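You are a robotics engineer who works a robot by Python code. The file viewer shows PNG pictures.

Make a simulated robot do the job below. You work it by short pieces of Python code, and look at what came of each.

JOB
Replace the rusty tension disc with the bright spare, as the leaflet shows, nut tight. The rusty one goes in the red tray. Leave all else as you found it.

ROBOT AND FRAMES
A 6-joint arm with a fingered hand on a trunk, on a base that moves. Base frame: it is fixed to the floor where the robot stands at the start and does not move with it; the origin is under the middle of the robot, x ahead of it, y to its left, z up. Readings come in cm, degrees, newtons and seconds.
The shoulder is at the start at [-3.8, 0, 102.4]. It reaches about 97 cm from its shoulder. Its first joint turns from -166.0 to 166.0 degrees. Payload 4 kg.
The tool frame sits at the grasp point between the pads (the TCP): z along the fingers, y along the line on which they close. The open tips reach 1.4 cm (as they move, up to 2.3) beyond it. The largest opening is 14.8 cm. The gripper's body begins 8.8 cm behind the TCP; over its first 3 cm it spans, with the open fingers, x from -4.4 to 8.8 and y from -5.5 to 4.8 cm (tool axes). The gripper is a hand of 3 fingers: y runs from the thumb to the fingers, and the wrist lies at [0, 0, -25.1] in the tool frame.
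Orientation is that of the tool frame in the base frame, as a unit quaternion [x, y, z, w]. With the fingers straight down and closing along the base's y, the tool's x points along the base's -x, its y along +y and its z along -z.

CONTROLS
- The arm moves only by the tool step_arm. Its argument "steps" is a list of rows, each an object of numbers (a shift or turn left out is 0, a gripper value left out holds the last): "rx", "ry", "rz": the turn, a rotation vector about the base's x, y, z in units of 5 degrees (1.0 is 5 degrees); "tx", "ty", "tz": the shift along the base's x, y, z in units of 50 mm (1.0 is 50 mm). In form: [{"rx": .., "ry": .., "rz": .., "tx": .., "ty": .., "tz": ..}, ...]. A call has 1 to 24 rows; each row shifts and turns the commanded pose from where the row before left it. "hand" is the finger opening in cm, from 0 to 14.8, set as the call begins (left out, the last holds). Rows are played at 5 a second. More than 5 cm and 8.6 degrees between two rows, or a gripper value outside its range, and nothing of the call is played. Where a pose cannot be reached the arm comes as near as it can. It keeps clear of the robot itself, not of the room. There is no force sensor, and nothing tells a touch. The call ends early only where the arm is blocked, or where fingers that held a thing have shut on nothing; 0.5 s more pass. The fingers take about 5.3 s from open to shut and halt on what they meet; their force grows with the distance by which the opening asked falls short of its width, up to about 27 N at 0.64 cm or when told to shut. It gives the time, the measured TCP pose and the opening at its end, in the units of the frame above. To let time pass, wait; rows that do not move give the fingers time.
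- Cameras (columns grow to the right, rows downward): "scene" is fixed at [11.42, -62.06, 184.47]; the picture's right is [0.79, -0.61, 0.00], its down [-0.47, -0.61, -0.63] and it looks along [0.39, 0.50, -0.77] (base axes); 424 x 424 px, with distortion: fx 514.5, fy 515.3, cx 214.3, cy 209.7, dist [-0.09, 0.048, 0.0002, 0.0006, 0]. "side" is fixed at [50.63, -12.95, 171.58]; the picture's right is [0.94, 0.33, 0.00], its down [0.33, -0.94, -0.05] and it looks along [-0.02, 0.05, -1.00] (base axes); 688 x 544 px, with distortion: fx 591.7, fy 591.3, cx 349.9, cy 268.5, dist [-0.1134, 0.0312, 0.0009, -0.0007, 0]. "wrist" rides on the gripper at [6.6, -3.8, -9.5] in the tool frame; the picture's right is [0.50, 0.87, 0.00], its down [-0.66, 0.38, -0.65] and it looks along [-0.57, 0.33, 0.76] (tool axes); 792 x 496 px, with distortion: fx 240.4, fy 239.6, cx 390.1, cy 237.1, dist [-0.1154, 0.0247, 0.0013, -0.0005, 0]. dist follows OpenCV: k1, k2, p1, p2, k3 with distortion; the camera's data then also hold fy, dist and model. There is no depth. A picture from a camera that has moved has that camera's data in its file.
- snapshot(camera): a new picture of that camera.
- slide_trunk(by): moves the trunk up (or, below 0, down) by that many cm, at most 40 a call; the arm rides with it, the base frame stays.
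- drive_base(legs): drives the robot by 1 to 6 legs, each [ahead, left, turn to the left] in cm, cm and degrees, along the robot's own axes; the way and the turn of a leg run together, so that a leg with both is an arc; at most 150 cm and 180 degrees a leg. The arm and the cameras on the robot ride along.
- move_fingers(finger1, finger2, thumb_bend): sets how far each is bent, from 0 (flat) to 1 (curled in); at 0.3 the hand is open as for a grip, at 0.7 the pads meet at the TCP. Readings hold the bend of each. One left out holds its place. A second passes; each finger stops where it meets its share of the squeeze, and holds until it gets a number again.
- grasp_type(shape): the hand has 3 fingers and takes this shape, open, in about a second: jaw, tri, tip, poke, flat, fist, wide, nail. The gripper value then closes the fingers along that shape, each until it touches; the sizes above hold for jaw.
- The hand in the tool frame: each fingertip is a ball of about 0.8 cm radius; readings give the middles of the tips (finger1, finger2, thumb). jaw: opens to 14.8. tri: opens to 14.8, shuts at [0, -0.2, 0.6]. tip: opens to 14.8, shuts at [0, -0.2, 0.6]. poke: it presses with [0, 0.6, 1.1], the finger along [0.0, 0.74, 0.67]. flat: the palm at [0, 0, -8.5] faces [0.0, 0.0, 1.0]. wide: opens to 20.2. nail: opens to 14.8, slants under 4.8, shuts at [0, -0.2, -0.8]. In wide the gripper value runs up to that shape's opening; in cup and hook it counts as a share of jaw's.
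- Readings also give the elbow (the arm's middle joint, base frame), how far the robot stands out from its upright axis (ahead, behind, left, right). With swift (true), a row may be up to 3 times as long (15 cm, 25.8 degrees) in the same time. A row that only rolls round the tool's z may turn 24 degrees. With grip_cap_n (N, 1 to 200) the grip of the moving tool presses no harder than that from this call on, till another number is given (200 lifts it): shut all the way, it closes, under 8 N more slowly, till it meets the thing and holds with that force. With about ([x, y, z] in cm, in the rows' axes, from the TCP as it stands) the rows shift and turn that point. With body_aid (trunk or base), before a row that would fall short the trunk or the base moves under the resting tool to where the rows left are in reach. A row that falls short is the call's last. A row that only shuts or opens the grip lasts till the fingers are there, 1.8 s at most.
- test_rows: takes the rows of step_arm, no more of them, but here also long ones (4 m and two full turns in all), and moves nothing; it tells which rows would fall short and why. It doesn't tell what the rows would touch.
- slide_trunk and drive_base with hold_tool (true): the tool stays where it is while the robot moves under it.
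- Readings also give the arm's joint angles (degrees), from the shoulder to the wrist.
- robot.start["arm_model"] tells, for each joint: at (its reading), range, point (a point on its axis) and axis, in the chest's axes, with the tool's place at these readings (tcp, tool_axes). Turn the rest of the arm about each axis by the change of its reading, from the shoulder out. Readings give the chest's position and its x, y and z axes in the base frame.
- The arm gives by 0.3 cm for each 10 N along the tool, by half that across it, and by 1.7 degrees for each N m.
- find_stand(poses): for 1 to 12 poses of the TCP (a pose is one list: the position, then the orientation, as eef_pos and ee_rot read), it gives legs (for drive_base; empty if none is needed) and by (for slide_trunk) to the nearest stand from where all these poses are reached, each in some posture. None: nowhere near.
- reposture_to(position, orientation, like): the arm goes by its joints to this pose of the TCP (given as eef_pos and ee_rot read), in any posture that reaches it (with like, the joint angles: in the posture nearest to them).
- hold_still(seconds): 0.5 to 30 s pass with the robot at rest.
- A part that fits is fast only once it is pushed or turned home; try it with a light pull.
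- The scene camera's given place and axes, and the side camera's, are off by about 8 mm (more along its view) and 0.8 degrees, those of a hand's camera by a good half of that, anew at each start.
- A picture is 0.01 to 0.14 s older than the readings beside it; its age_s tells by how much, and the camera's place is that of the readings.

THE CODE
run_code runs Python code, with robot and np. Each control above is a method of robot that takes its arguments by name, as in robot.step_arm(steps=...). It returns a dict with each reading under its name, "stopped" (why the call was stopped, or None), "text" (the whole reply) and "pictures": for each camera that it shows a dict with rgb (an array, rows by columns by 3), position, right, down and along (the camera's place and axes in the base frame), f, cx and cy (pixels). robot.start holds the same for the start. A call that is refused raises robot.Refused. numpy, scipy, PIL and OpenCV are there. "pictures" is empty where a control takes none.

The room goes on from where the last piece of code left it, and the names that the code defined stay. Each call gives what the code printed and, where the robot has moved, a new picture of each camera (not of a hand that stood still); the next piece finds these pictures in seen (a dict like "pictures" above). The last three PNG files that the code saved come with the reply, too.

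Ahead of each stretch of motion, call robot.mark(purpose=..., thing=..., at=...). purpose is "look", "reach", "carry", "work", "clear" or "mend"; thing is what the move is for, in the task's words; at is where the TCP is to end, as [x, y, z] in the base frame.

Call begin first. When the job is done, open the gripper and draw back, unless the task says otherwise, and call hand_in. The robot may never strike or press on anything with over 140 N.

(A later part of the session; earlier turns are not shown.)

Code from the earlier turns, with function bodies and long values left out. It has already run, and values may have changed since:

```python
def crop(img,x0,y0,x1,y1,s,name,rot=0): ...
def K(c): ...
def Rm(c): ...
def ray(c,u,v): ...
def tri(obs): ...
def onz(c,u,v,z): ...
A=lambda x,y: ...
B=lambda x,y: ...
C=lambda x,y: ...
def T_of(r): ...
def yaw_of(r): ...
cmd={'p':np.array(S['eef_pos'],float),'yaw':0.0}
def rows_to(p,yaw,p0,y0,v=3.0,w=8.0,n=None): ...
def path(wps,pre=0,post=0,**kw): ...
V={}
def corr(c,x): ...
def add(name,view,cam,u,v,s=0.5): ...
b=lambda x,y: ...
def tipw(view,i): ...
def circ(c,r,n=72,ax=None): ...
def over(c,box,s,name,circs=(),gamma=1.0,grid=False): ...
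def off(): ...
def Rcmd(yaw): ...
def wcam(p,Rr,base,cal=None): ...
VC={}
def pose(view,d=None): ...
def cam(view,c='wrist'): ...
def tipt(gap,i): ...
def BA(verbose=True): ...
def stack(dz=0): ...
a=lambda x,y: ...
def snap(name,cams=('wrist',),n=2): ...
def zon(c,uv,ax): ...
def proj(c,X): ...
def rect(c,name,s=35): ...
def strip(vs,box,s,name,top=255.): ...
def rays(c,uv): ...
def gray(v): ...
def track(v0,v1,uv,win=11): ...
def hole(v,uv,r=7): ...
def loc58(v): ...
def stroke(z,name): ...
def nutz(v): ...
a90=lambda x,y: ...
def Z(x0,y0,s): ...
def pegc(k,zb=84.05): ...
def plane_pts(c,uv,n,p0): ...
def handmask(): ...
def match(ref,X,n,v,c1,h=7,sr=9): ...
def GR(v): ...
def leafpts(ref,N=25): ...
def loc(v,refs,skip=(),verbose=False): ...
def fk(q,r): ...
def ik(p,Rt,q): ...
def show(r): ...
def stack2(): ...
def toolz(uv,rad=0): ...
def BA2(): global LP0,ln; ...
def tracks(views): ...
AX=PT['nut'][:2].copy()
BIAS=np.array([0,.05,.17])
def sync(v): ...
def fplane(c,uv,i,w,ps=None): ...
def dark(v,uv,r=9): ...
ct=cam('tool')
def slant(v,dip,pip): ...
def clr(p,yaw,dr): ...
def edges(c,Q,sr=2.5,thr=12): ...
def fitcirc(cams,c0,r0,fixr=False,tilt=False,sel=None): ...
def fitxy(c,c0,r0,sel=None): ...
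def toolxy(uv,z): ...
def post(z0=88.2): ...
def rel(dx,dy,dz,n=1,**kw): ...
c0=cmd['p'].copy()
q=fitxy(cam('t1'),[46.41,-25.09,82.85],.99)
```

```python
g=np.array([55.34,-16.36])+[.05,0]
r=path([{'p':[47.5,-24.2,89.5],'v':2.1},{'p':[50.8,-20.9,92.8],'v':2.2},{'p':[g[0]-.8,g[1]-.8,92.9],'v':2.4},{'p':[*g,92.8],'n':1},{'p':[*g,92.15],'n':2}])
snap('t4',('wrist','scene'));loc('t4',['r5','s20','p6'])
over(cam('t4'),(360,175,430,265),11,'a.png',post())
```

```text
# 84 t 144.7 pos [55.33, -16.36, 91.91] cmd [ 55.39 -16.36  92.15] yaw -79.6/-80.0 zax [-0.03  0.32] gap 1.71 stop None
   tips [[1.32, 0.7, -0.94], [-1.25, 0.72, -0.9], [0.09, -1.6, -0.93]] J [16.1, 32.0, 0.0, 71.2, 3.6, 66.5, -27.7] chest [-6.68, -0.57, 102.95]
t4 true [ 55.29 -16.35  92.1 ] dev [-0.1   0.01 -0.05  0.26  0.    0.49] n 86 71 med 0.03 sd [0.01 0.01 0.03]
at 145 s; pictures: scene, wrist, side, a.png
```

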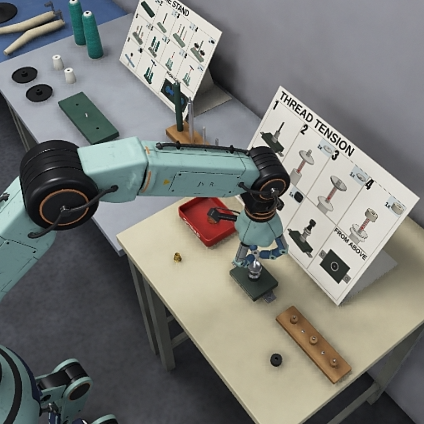

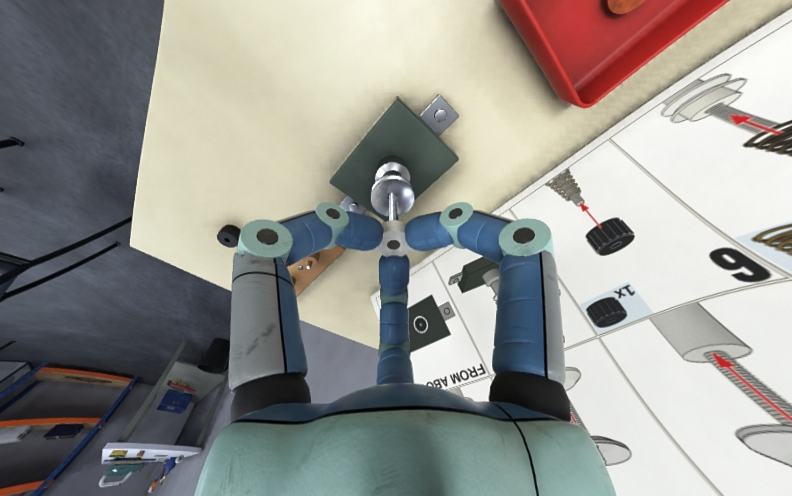

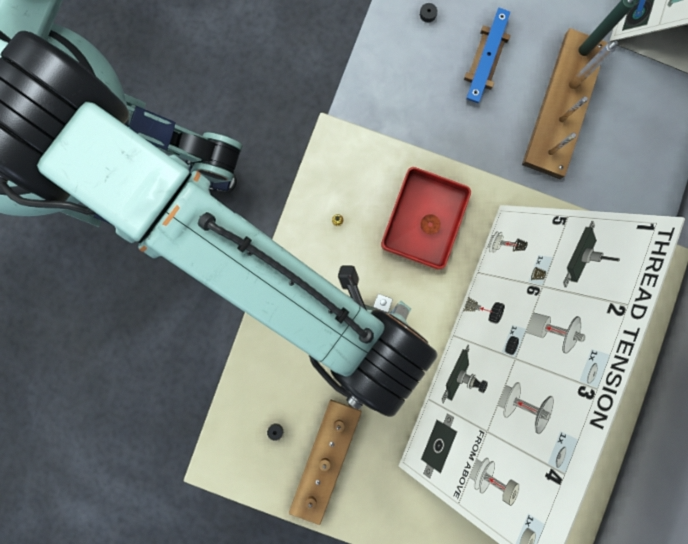

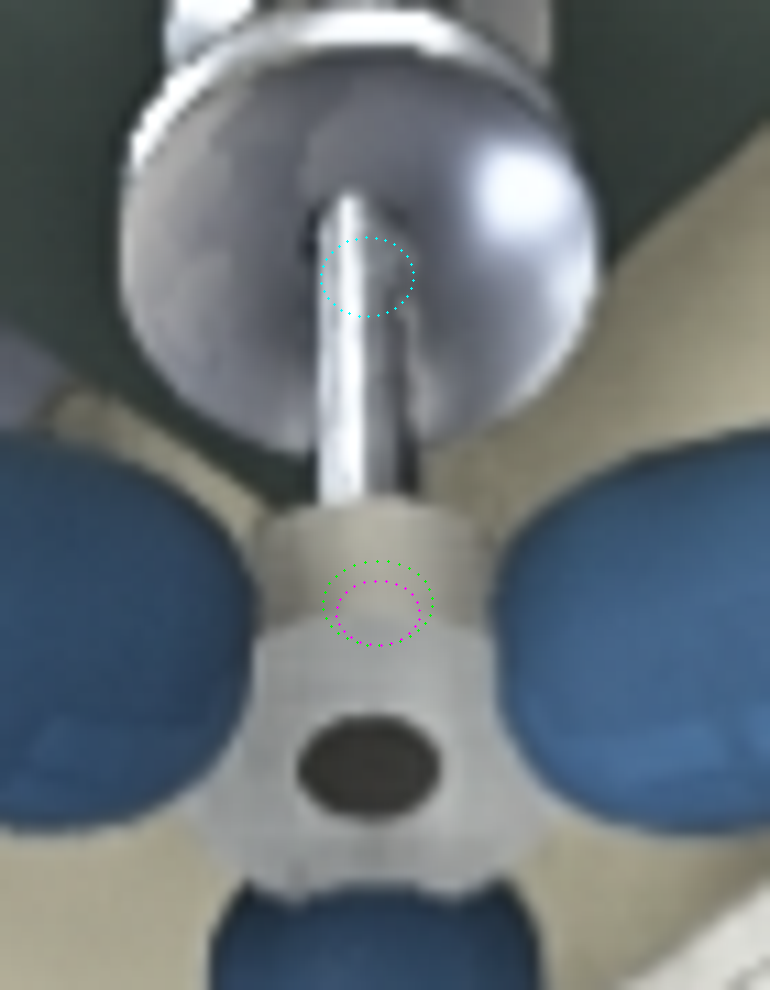

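```python
c0=cmd['p'].copy()
r=path([{'p':c0+[.04,-.04,-.25],'n':1},{'p':c0+[.03,-.06,-1.6],'n':4}])
snap('t5');loc('t5',['r4','p7'])
strip(('t4','t5'),(360,190,430,275),9,'c.png',220.)
```

```text
# 85 t 146.1 pos [55.33, -16.42, 90.43] cmd [ 55.42 -16.42  90.55] yaw -79.5/-80.0 zax [0.04 0.41] gap 1.7 stop None
   tips [[1.32, 0.85, -0.84], [-1.25, 0.72, -0.9], [0.09, -1.6, -0.93]] J [16.0, 32.8, 0.0, 72.4, 3.6, 64.5, -27.8] chest [-6.66, -0.58, 102.96]
t5 true [ 55.31 -16.3   90.62] dev [-0.11  0.12  0.07  0.26 -0.03  0.48] n 49 39 med 0.04 sd [0.01 0.01 0.04]
at 146 s; pictures: scene, wrist, side, c.png
```

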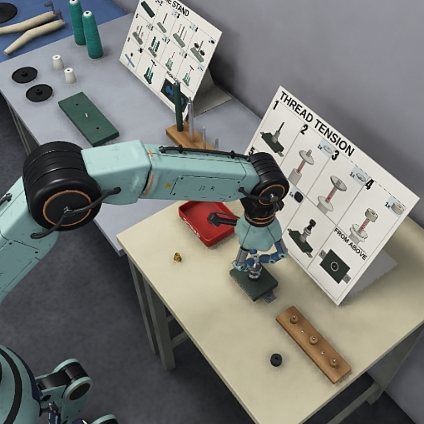

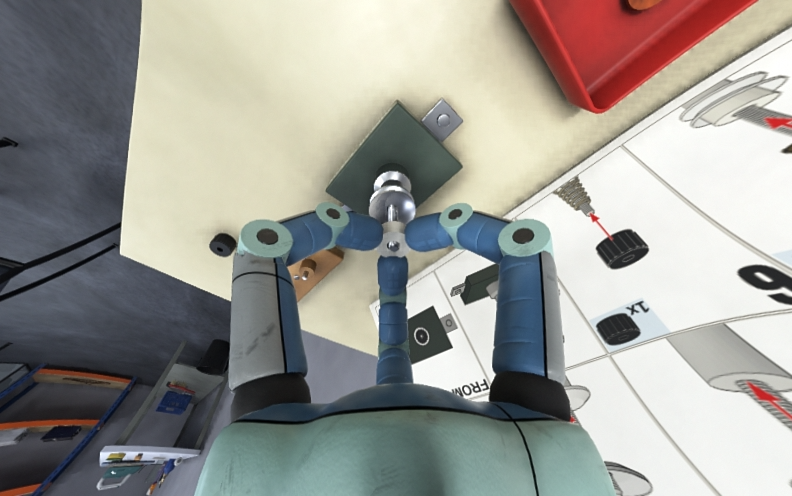

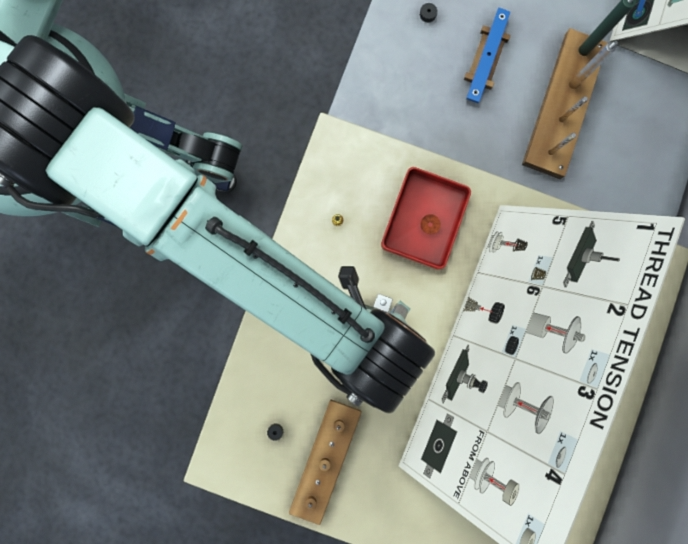

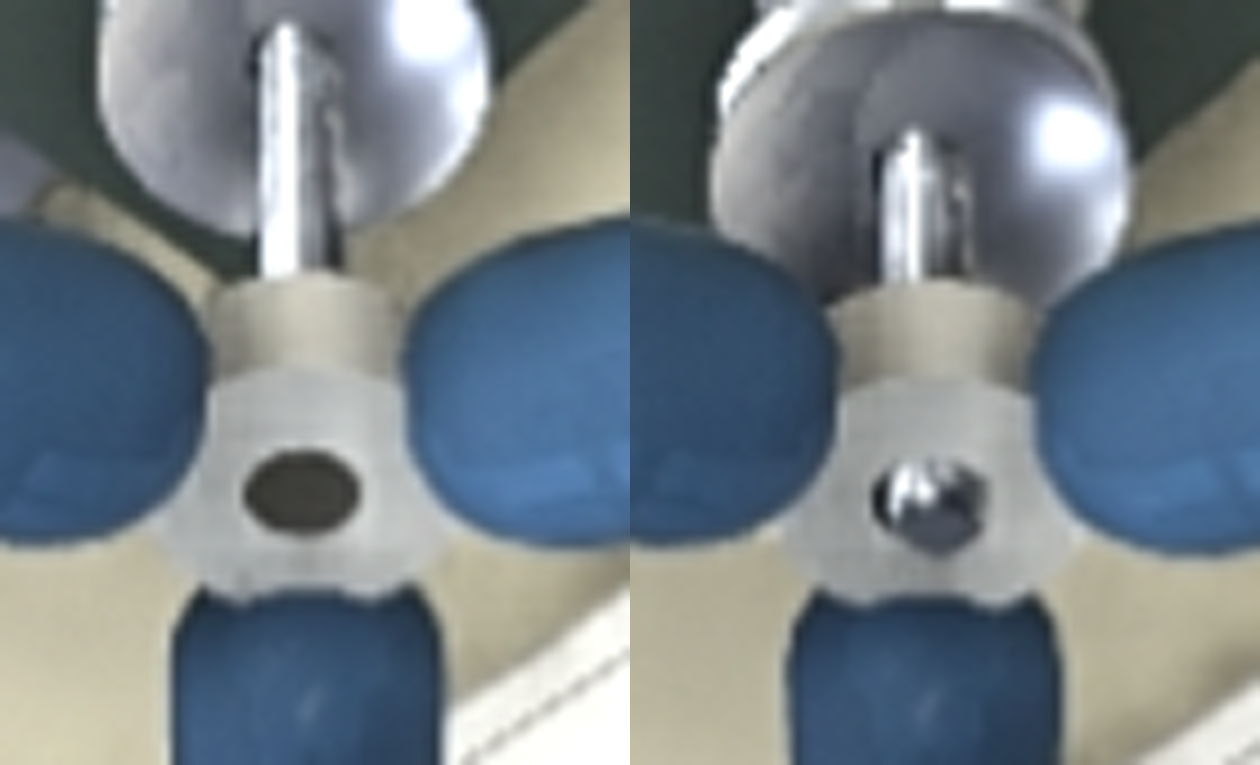

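```python
c0=cmd['p'].copy()
r=path([{'p':c0+[.02,-.06,-.7],'n':1},{'p':c0+[.01,-.07,-2.4],'n':3}])
robot.mark(purpose='clear',thing='spacer',at=[*AX,92.6])
r=path([],post=3,hand=2.8)
snap('t6');loc('t6',['r2','p9'])
r=path([{'p':[cmd['p'][0],cmd['p'][1]+.05,92.6],'v':1.5}])
snap('t7',('wrist','scene','side'));loc('t7',['s20','s3'])
over(cam('t7'),(360,145,430,240),11,'a.png',stack2()[1:])
print(fitxy(cam('t7'),[*AX,88.72],.99))
crop(V['r6']['wrist']['rgb'],178,85,238,140,14,'b.png')
crop(V['t7']['side']['rgb'],317,199,357,239,20,'c.png')
```

```text
# 86 t 147.2 pos [55.29, -16.39, 88.0] cmd [ 55.43 -16.49  88.15] yaw -79.5/-80.0 zax [-0.03  0.32] gap 1.7 stop None
   tips [[1.32, 0.85, -0.84], [-1.25, 0.72, -0.9], [0.09, -1.6, -0.93]] J [15.9, 34.4, 0.0, 73.6, 3.7, 61.7, -27.9] chest [-6.67, -0.57, 102.95]
# 87 t 148.7 pos [55.29, -16.39, 88.03] cmd [ 55.43 -16.49  88.15] yaw -79.5/-80.0 zax [-0.03  0.32] gap 2.79 stop None
   tips [[1.92, 1.16, -0.9], [-1.89, 1.01, -0.94], [-0.01, -2.15, -0.83]] J [15.9, 34.4, 0.0, 73.7, 3.7, 61.7, -27.9] chest [-6.68, -0.57, 102.95]
t6 true [ 55.32 -16.35  88.18] dev [-0.11  0.14  0.03  0.29  0.02  0.52] n 55 47 med 0.04 sd [0.01 0.01 0.04]
# 88 t 149.8 pos [55.41, -16.27, 92.46] cmd [ 55.43 -16.44  92.6 ] yaw -79.6/-80.0 zax [0.04 0.41] gap 2.81 stop None
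   tips [[1.92, 1.16, -0.9], [-1.89, 1.01, -0.94], [-0.01, -2.15, -0.83]] J [16.0, 31.9, 0.0, 70.7, 3.5, 67.1, -27.6] chest [-6.68, -0.57, 102.95]
t7 true [ 55.35 -16.24  92.54] dev [-0.08  0.2  -0.06  0.27 -0.11  0.48] n 51 41 med 0.05 sd [0.01 0.01 0.04]
[ 55.31 -16.38   0.99]
at 150 s; pictures: scene, wrist, side, a.png, b.png, c.png
```

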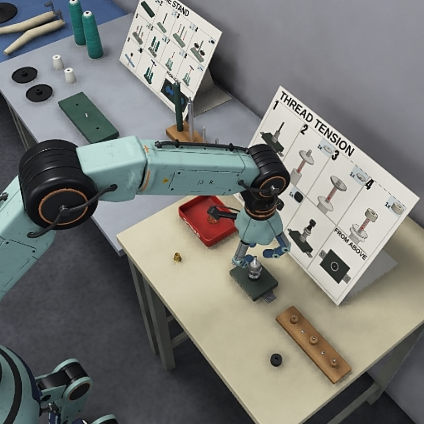

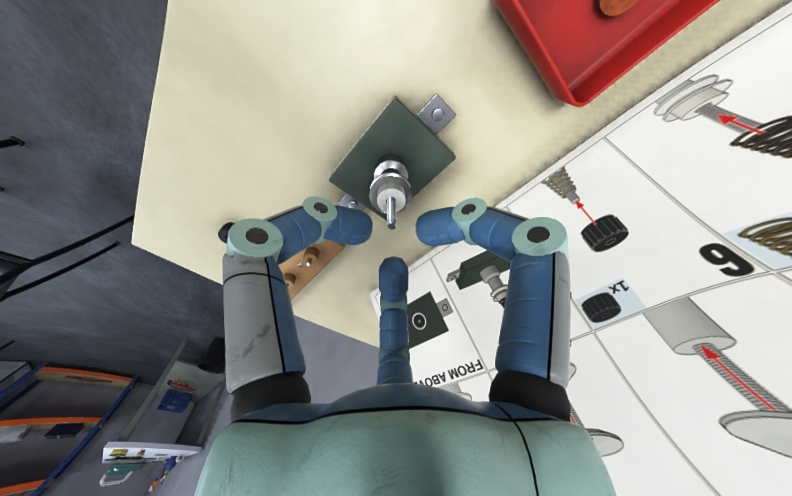

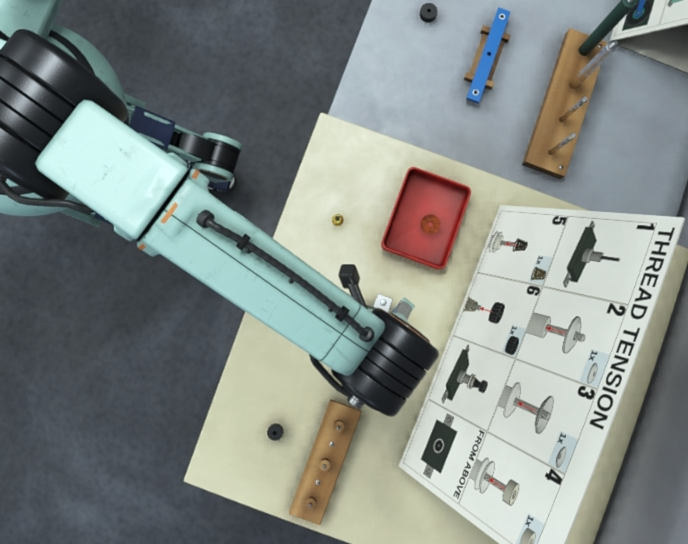

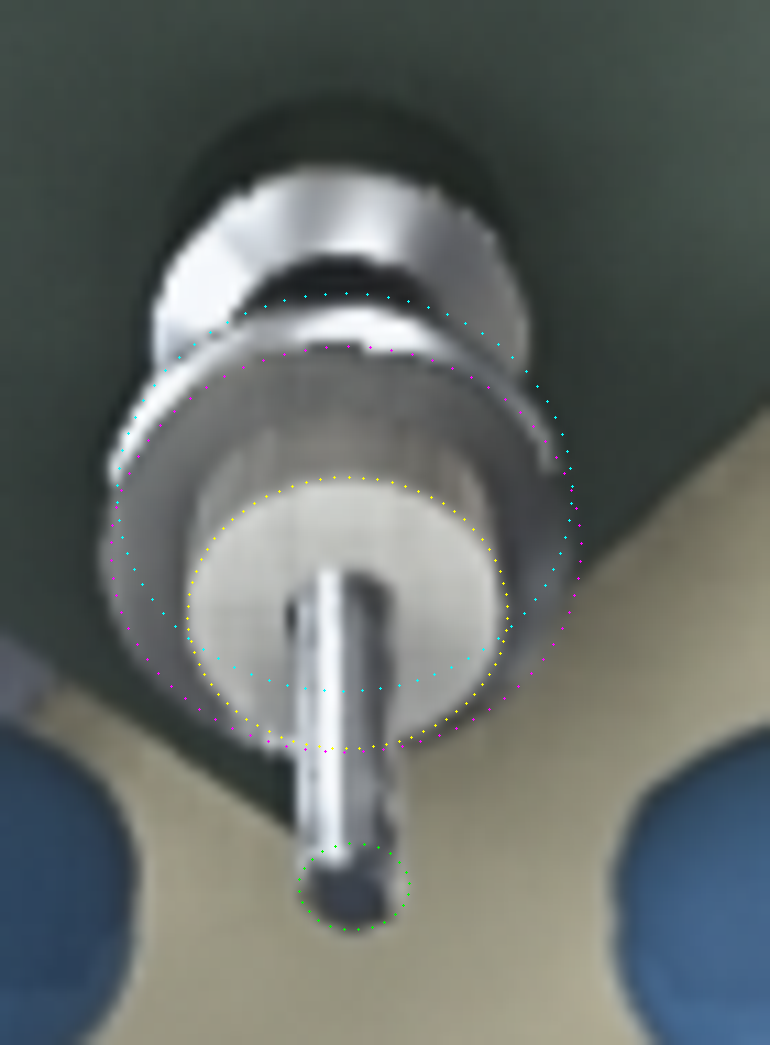

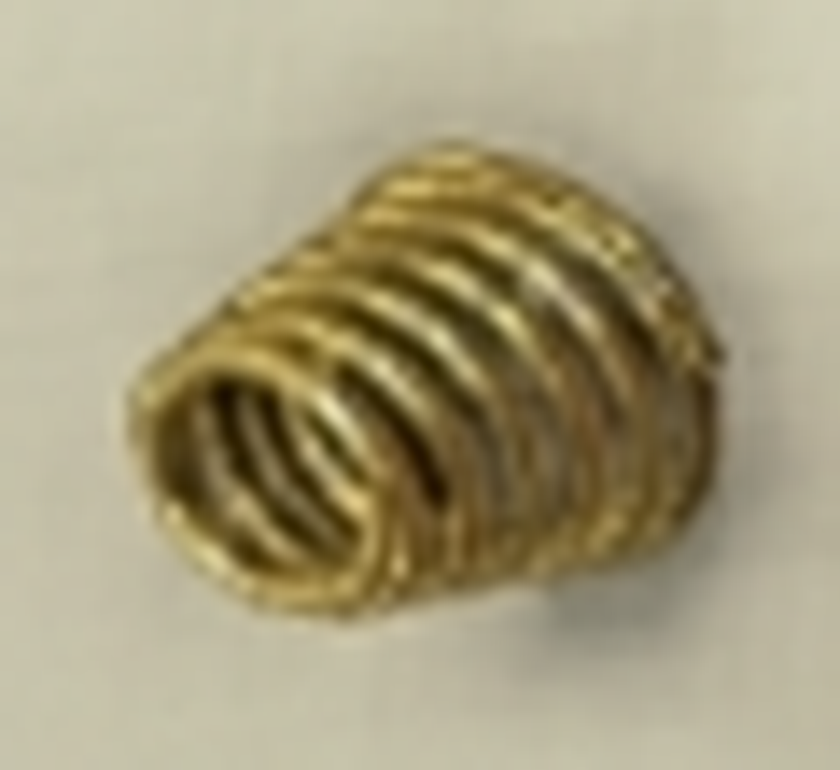

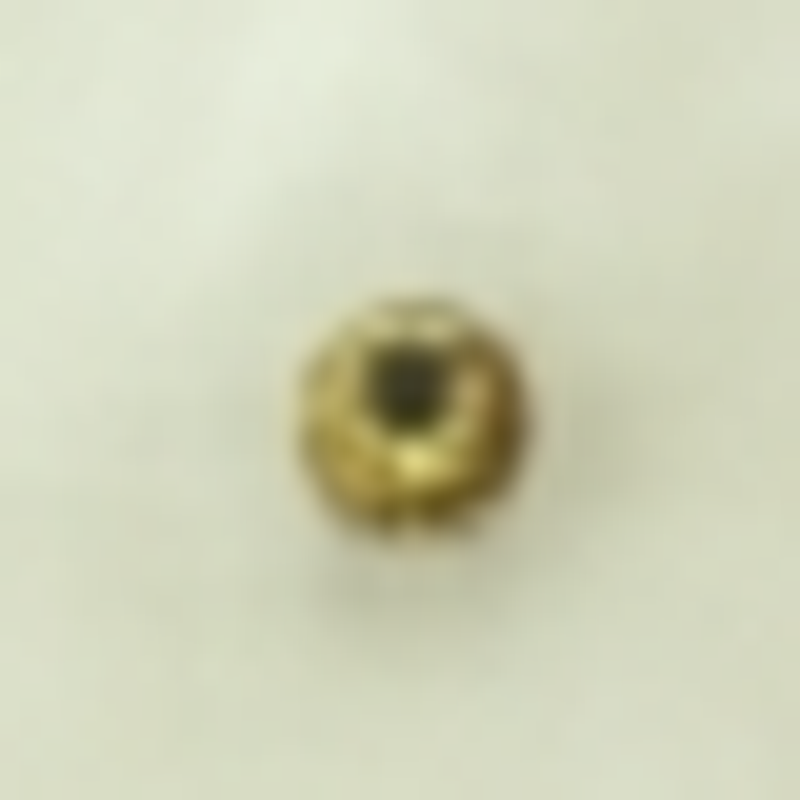

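```python
Xs_,e=tri([(cam('r6'),*Z(178,85,14)(265,478)),(cam('t7','side'),*Z(317,199,20)(412,388)),(cam('s6','scene'),*Z(157,235,20)(405,385))]);print(Xs_,e)
cmd['p']=cmd['p']+[-.1,.08,0]
robot.mark(purpose='reach',thing='spring',at=[*Xs_[:2],82.3])
r=path([{'p':[51.5,-11,92.5],'v':3.4},{'p':[46,-3,88],'v':3.7},{'p':[*Xs_[:2],85.4],'n':2},{'p':[*Xs_[:2],83.6],'n':2}])
snap('u1',('wrist','scene'))
def byread(v):
    pr,Rr=T_of(V[v]['r']);p,y=V[v]['cmd'];VC[v]=np.r_[(pr+BIAS-p)*.5,np.degrees((Rr*Rcmd(y).inv()).as_rotvec())]
byread('u1')
over(cam('u1'),(345,175,445,285),8,'a.png',[circ([*Xs_[:2],83.85],.55),circ([*Xs_[:2],82.0],.9)])
```

```text
[44.95 -1.12 84.11] [0.08, 0.05, 0.1]
# 89 t 151.9 pos [44.82, -1.1, 83.41] cmd [44.95 -1.12 83.6 ] yaw -79.6/-80.0 zax [-0.03  0.32] gap 2.81 stop None
   tips [[1.92, 1.16, -0.9], [-1.89, 1.01, -0.94], [-0.01, -2.15, -0.83]] J [0.9, 21.4, 0.0, 106.8, 0.7, 41.0, -11.8] chest [-6.67, -0.57, 102.95]
at 152 s; pictures: scene, wrist, side, a.png
```

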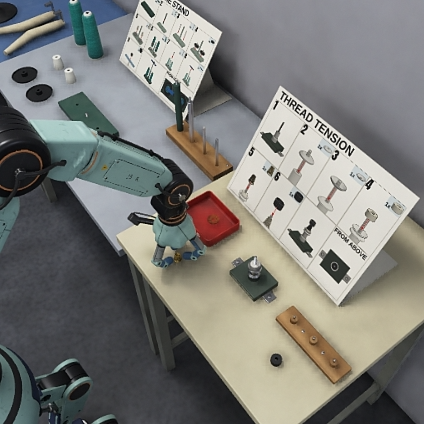

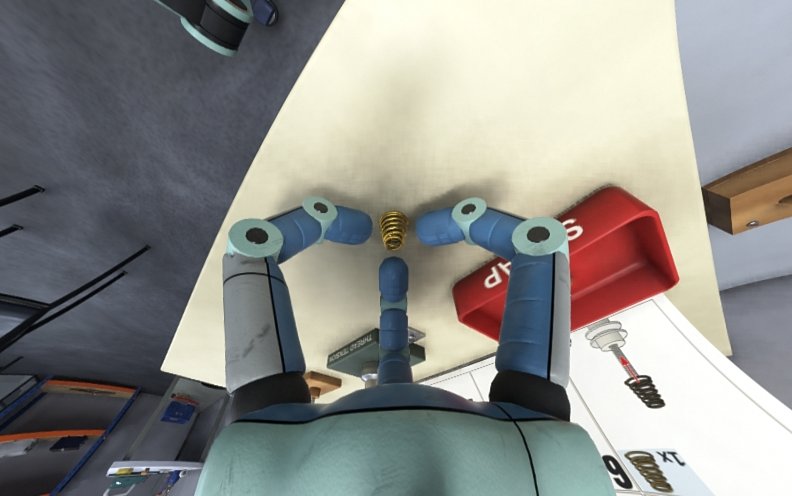

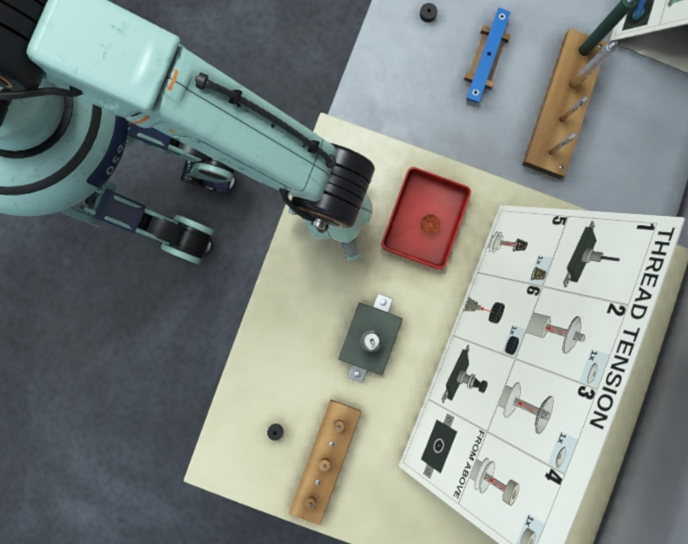

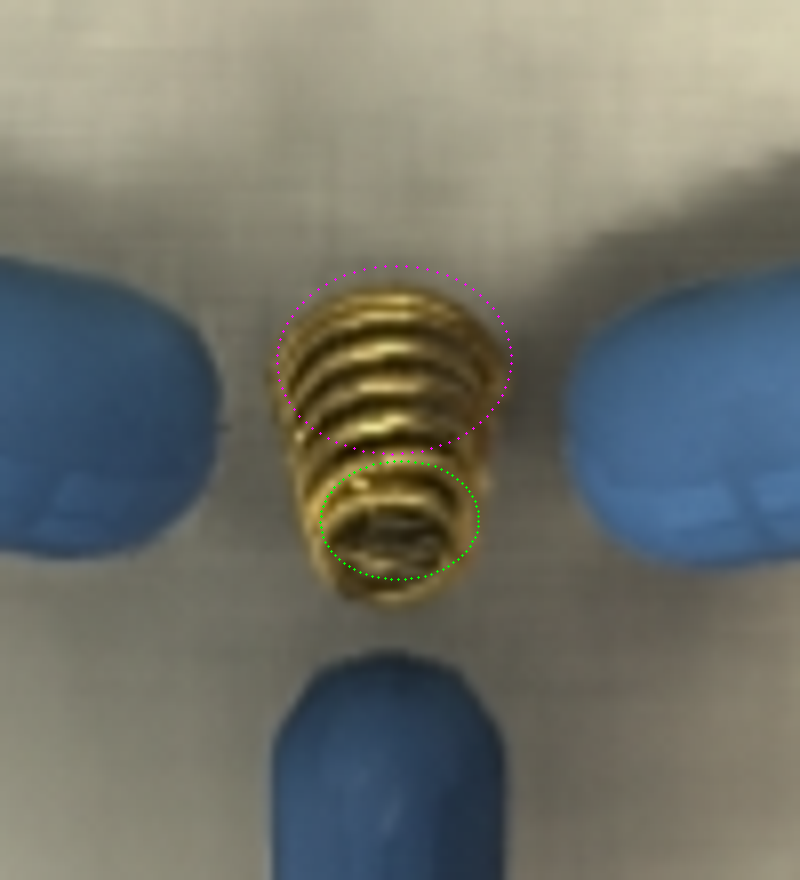

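```python
def joints(v):
    p,Rr=pose(v);out=[]
    D=fplane(ct,dark(v,(469,208),8),0,.85);Pp=fplane(ct,dark(v,(538,235),13),0,.95)
    a_=np.radians(150);er=np.array([np.cos(a_),np.sin(a_),0]);n=np.array([-er[1],er[0],0]);o=Rr.inv().apply(cam(v,'scene')['position']-p);n*=np.sign(n@o)
    return np.array([p+Rr.apply(er*D[0]+[0,0,D[1]]+n*.85),p+Rr.apply(er*Pp[0]+[0,0,Pp[1]]+n*.95)])
p=pose('u1')[0];print(p)
over(cam('u1','scene'),(150,228,210,278),16,'a.png',[circ([*p[:2],83.85],.55,30),circ([*p[:2],82.05],.9,30),joints('u1')],.7)
p=pose('t7')[0]
over(cam('t7','scene'),(230,230,290,280),16,'b.png',[circ([*AX,91.5],.3,20),circ([*AX,88.72],1,30),joints('t7')],.7)
top=Z(345,175,8)(392,548)
print(tri([(cam('u1'),*top),(cam('t7','side'),*Z(317,199,20)(412,388)),(cam('s6','scene'),*Z(157,235,20)(405,385))]), onz(cam('u1'),*top,83.87))
print(onz(cam('t7','side'),*Z(317,199,20)(412,388),83.87),onz(cam('t7','side'),*Z(317,199,20)(415,420),82.1),onz(cam('r6'),*Z(178,85,14)(265,478),83.87))
```

```text
[44.88 -1.08 83.59]
(array([44.95, -1.16, 84.14]), [0.05, 0.04, 0.08]) [45.06 -1.33 83.87]
[44.9  -1.12 83.87] [44.88 -1.11 82.1 ] [44.79 -1.21 83.87]
at 152 s; pictures: a.png, b.png
```

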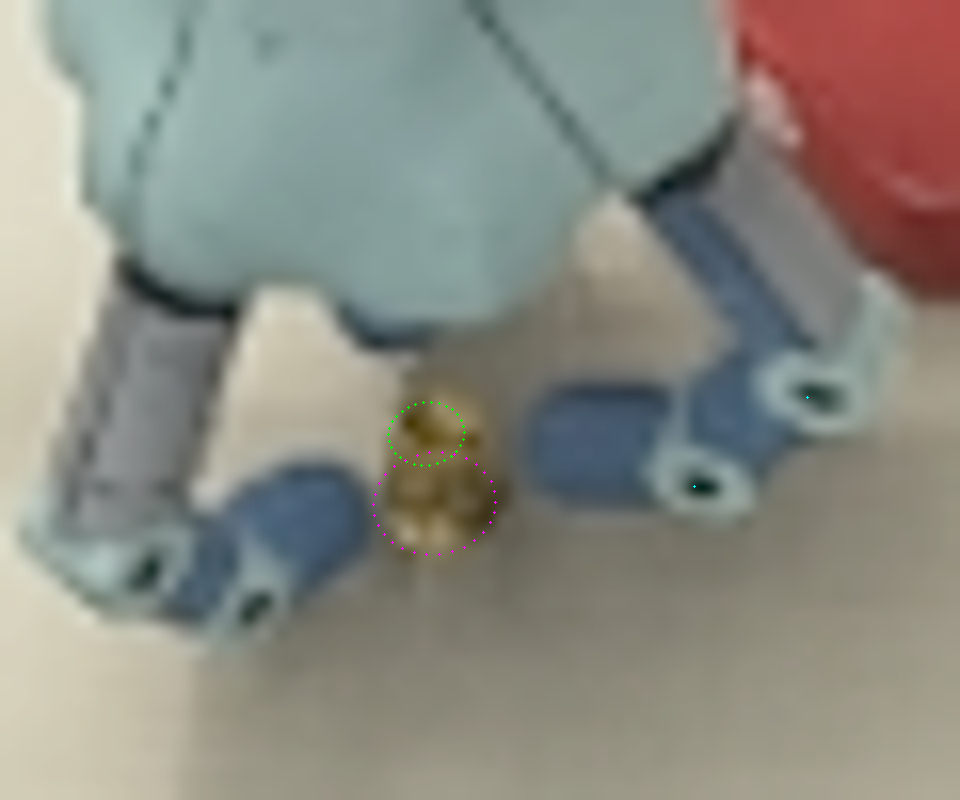

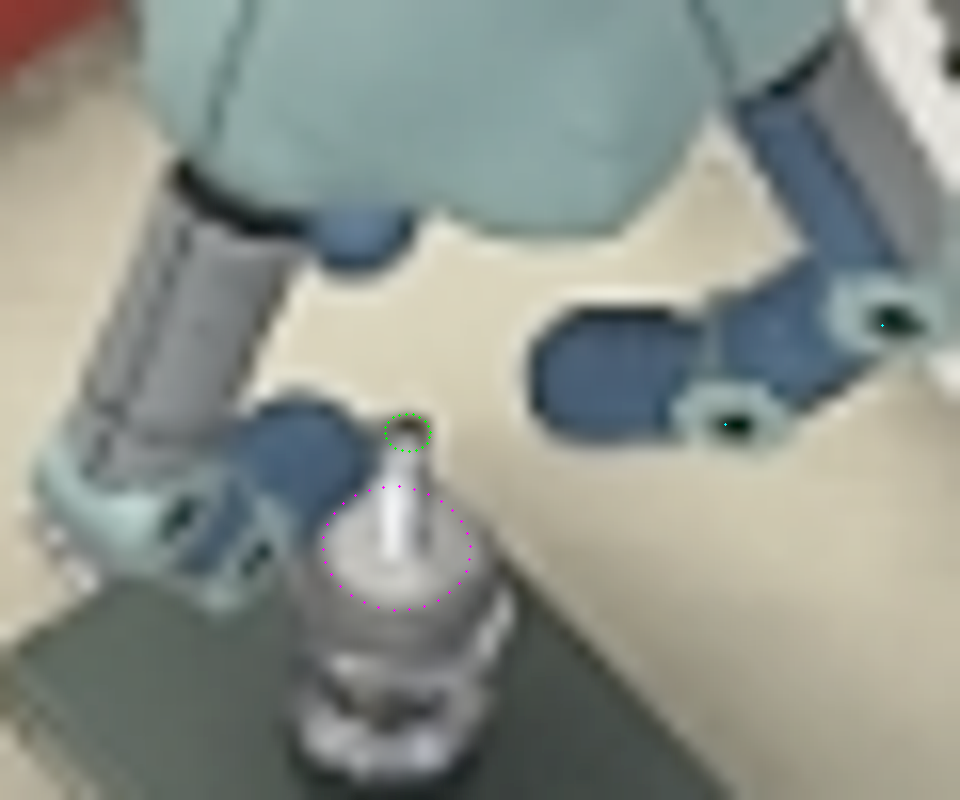

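```python
r=rel(.07,-.08,-1.18,n=2)
snap('u2')
r=path([],post=5,hand=0.85,grip_cap_n=4)
snap('u3')
robot.mark(purpose='carry',thing='spring',at=[*AX,89.05])
r=rel(0,0,1.5,n=2)
snap('u4',('wrist','scene'))
strip(('u2','u3','u4'),(355,200,435,285),7,'c.png',220.)
```

```text
# 90 t 152.8 pos [45.14, -1.16, 82.17] cmd [45.02 -1.2  82.42] yaw -79.6/-80.0 zax [-0.03  0.32] gap 2.81 stop None
   tips [[1.92, 1.16, -0.9], [-1.89, 1.01, -0.94], [-0.01, -2.15, -0.83]] J [0.9, 22.8, 0.0, 106.7, 0.7, 39.8, -11.9] chest [-6.68, -0.57, 102.95]
# 91 t 154.5 pos [45.14, -1.16, 82.14] cmd [45.02 -1.2  82.42] yaw -79.6/-80.0 zax [-0.03  0.32] gap 1.33 stop None
   tips [[1.29, 0.72, -0.78], [-1.2, 0.65, -0.76], [-0.02, -1.55, -0.86]] J [0.9, 22.8, 0.0, 106.7, 0.7, 39.7, -11.9] chest [-6.68, -0.57, 102.95]
# 92 t 155.3 pos [45.06, -1.21, 83.63] cmd [45.02 -1.2  83.92] yaw -79.6/-80.0 zax [0.04 0.41] gap 1.33 stop None
   tips [[1.29, 0.72, -0.78], [-1.2, 0.65, -0.76], [-0.02, -1.55, -0.86]] J [0.9, 21.3, 0.0, 106.3, 0.7, 41.6, -11.9] chest [-6.68, -0.57, 102.95]
at 155 s; pictures: scene, wrist, side, c.png
```

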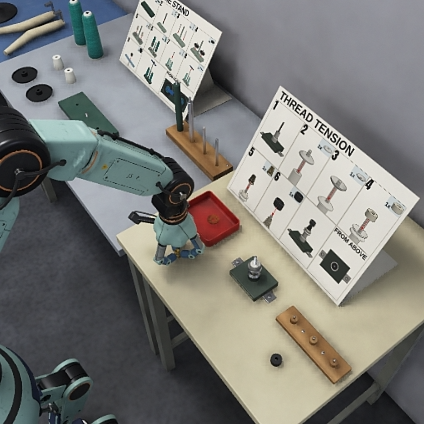

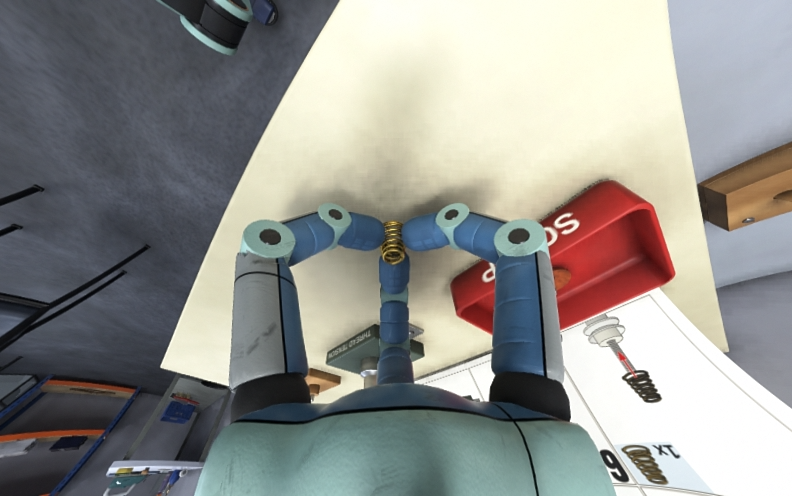

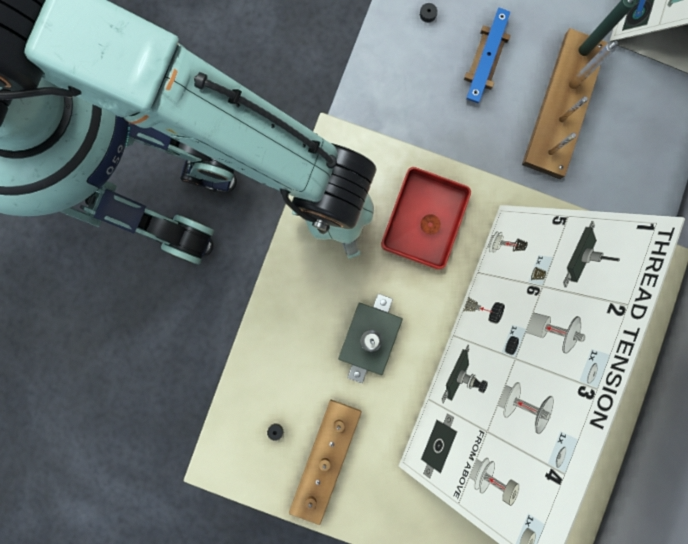

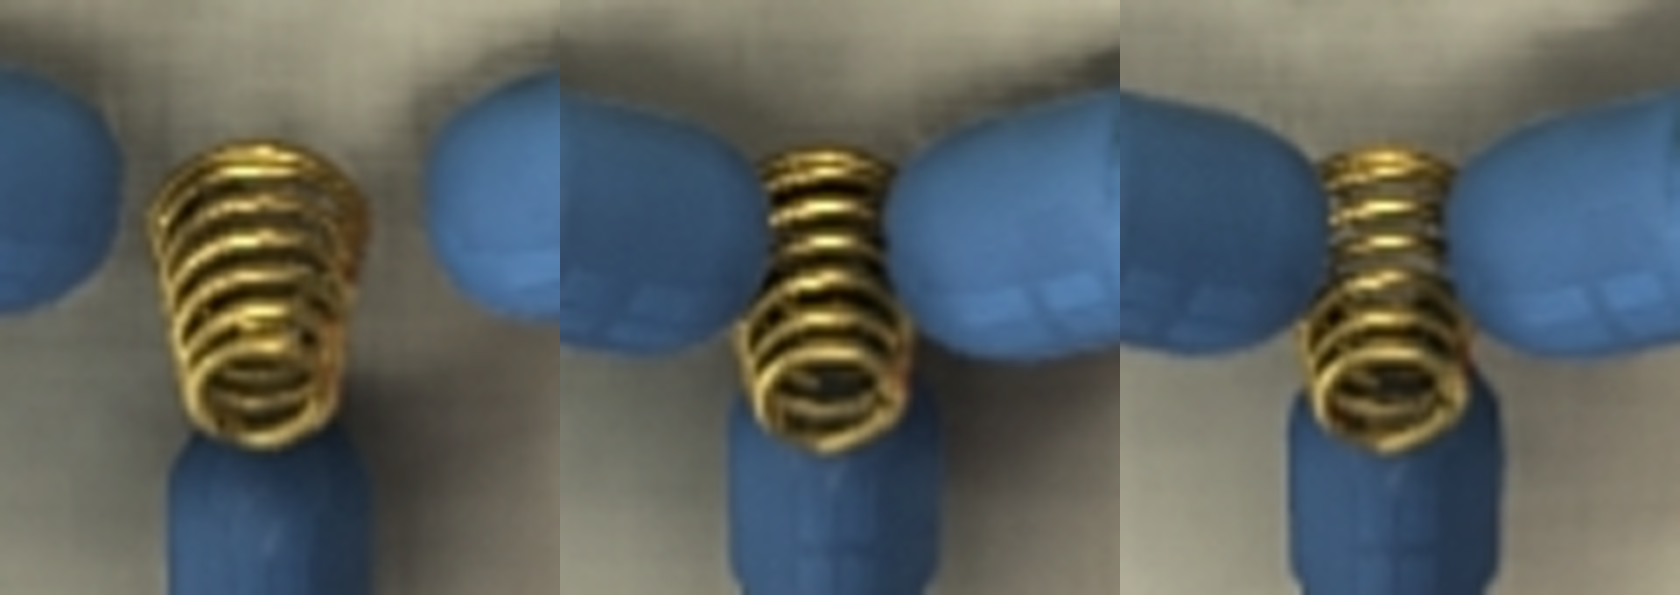

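```python
r=path([{'p':[45.3,-1.7,85],'n':1},{'p':[46.8,-4,89],'v':1.7}])
snap('u5');dd=track('u4','u5',[(393,262),(393,250),(393,230)],9)-np.array([(393,262),(393,250),(393,230)]);print(dd)
hsp=toolxy((393,256.5),-1.7);print(hsp)
if abs(dd).max()<1.0:
    g=AX-Rcmd(-80).apply(hsp)[:2]+[0,-.05];print(g)
    r=path([{'p':[49.5,-8,92.8],'v':2.1},{'p':[g[0]-.6,g[1]+.9,93.1],'v':2.3},{'p':[*g,93.0],'n':1},{'p':[*g,92.3],'n':2}])
    snap('u6',('wrist','scene'));loc('u6',['t4','s20','t7'])
    over(cam('u6'),(360,175,430,275),10,'a.png',post(88.72))
```

```text
# 93 t 156.6 pos [46.99, -3.98, 88.83] cmd [46.8 -4.  89. ] yaw -79.5/-80.0 zax [0.04 0.41] gap 1.33 stop None
   tips [[1.29, 0.72, -0.78], [-1.2, 0.65, -0.76], [-0.02, -1.55, -0.86]] J [4.3, 19.0, 0.0, 99.7, 1.5, 50.5, -15.7] chest [-6.68, -0.56, 102.95]
[[-0.22 -0.07]
 [-0.05 -0.07]
 [-0.6  10.85]]
[ 0.02 -0.1  -1.7 ]
at 157 s; pictures: scene, wrist, side
```

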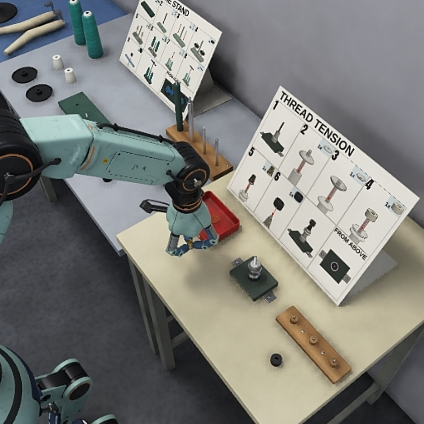

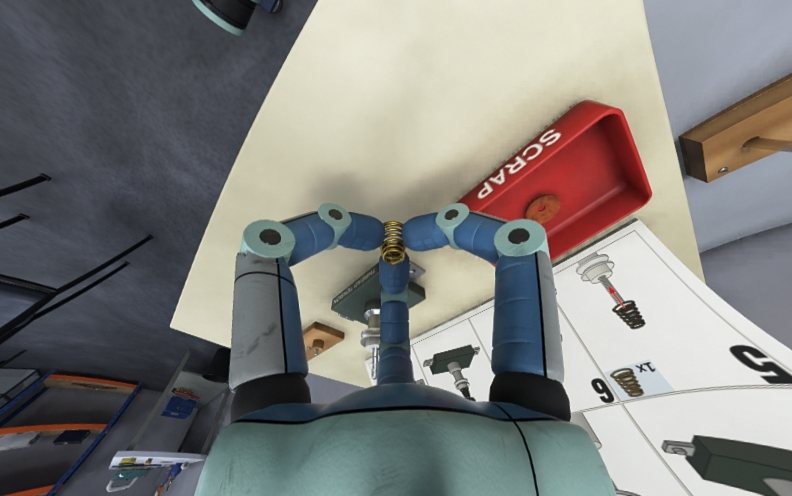

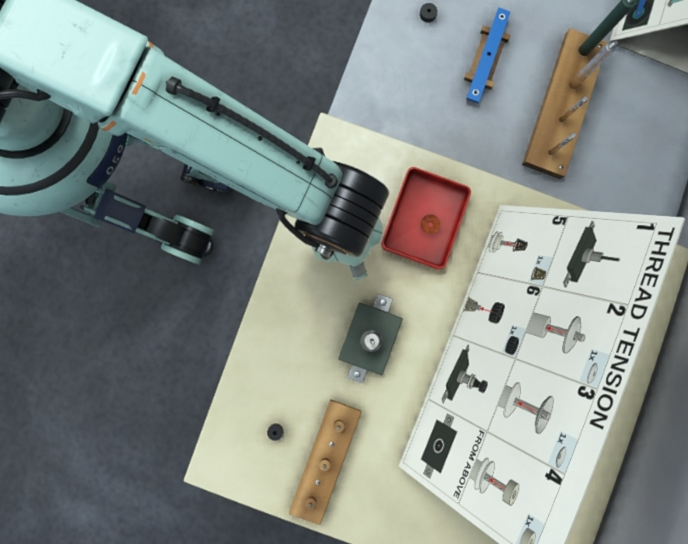

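```python
hsp=np.array([-.02,-.07,0]);g=AX-Rcmd(-80).apply(hsp)[:2]+[0,-.05];print(g)
r=path([{'p':[49.5,-8,92.8],'v':2.1},{'p':[g[0]-.6,g[1]+.9,93.1],'v':2.3},{'p':[*g,93.0],'n':1},{'p':[*g,92.3],'n':2}])
snap('u6',('wrist','scene'));loc('u6',['t4','s20','t7'])
over(cam('u6'),(360,175,430,275),10,'a.png',post(88.72))
print(pose('u6')[0]+pose('u6')[1].apply(hsp))
```

```text
[ 55.39 -16.39]
# 94 t 158.8 pos [55.45, -16.45, 92.12] cmd [ 55.39 -16.39  92.3 ] yaw -79.5/-80.0 zax [-0.03  0.32] gap 1.32 stop None
   tips [[1.16, 0.66, -0.81], [-1.2, 0.65, -0.76], [-0.02, -1.55, -0.86]] J [16.1, 32.1, 0.0, 70.7, 3.6, 66.9, -27.6] chest [-6.67, -0.57, 102.95]
u6 true [ 55.38 -16.28  92.37] dev [-0.01  0.12  0.07  0.29  0.02  0.47] n 85 70 med 0.04 sd [0.01 0.01 0.03]
[ 55.31 -16.31  92.37]
at 159 s; pictures: scene, wrist, side, a.png
```

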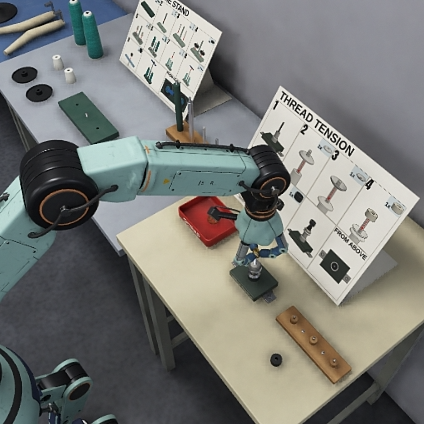

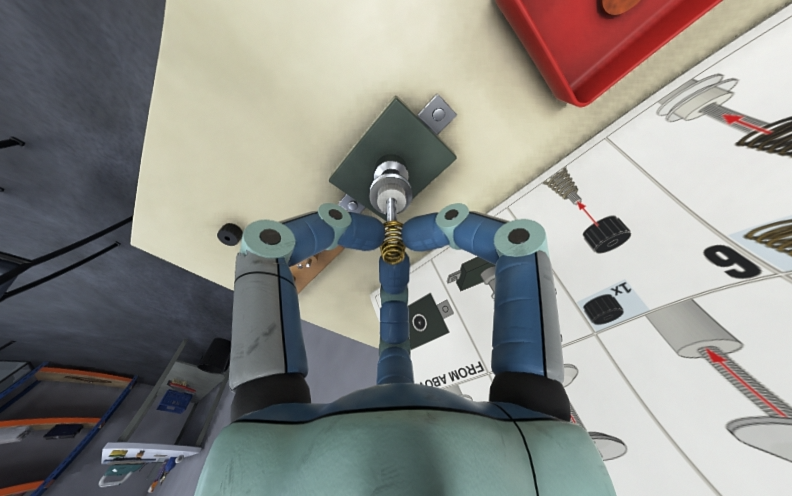

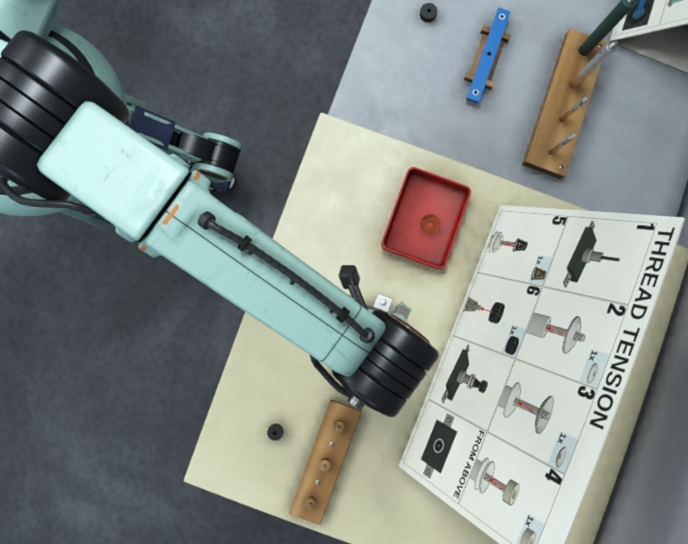

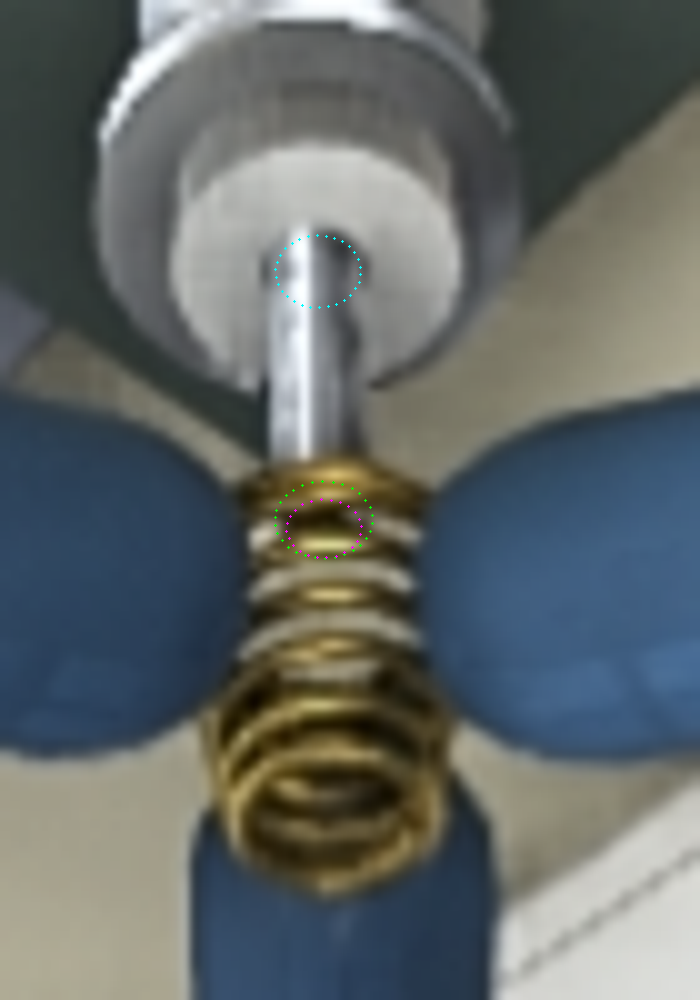

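```python
c0=cmd['p'].copy()
r=path([{'p':c0+[0,-.1,-.35],'n':1},{'p':c0+[-.01,-.11,-1.6],'n':3}])
snap('u7');loc('u7',['t5','r4'])
print(pose('u7')[0]+pose('u7')[1].apply(hsp))
strip(('u6','u7'),(360,190,430,280),9,'c.png',220.)
```

```text
# 95 t 160.0 pos [55.5, -16.4, 90.49] cmd [ 55.38 -16.5   90.7 ] yaw -79.5/-80.0 zax [0.04 0.41] gap 1.29 stop None
   tips [[1.07, 0.69, -0.78], [-1.2, 0.57, -0.84], [-0.02, -1.55, -0.86]] J [16.1, 33.0, 0.0, 72.0, 3.6, 64.7, -27.8] chest [-6.68, -0.57, 102.95]
u7 true [ 55.38 -16.4   90.62] dev [-0.01  0.1  -0.08  0.27 -0.02  0.47] n 50 40 med 0.04 sd [0.01 0.01 0.04]
[ 55.31 -16.43  90.62]
at 160 s; pictures: scene, wrist, side, c.png
```

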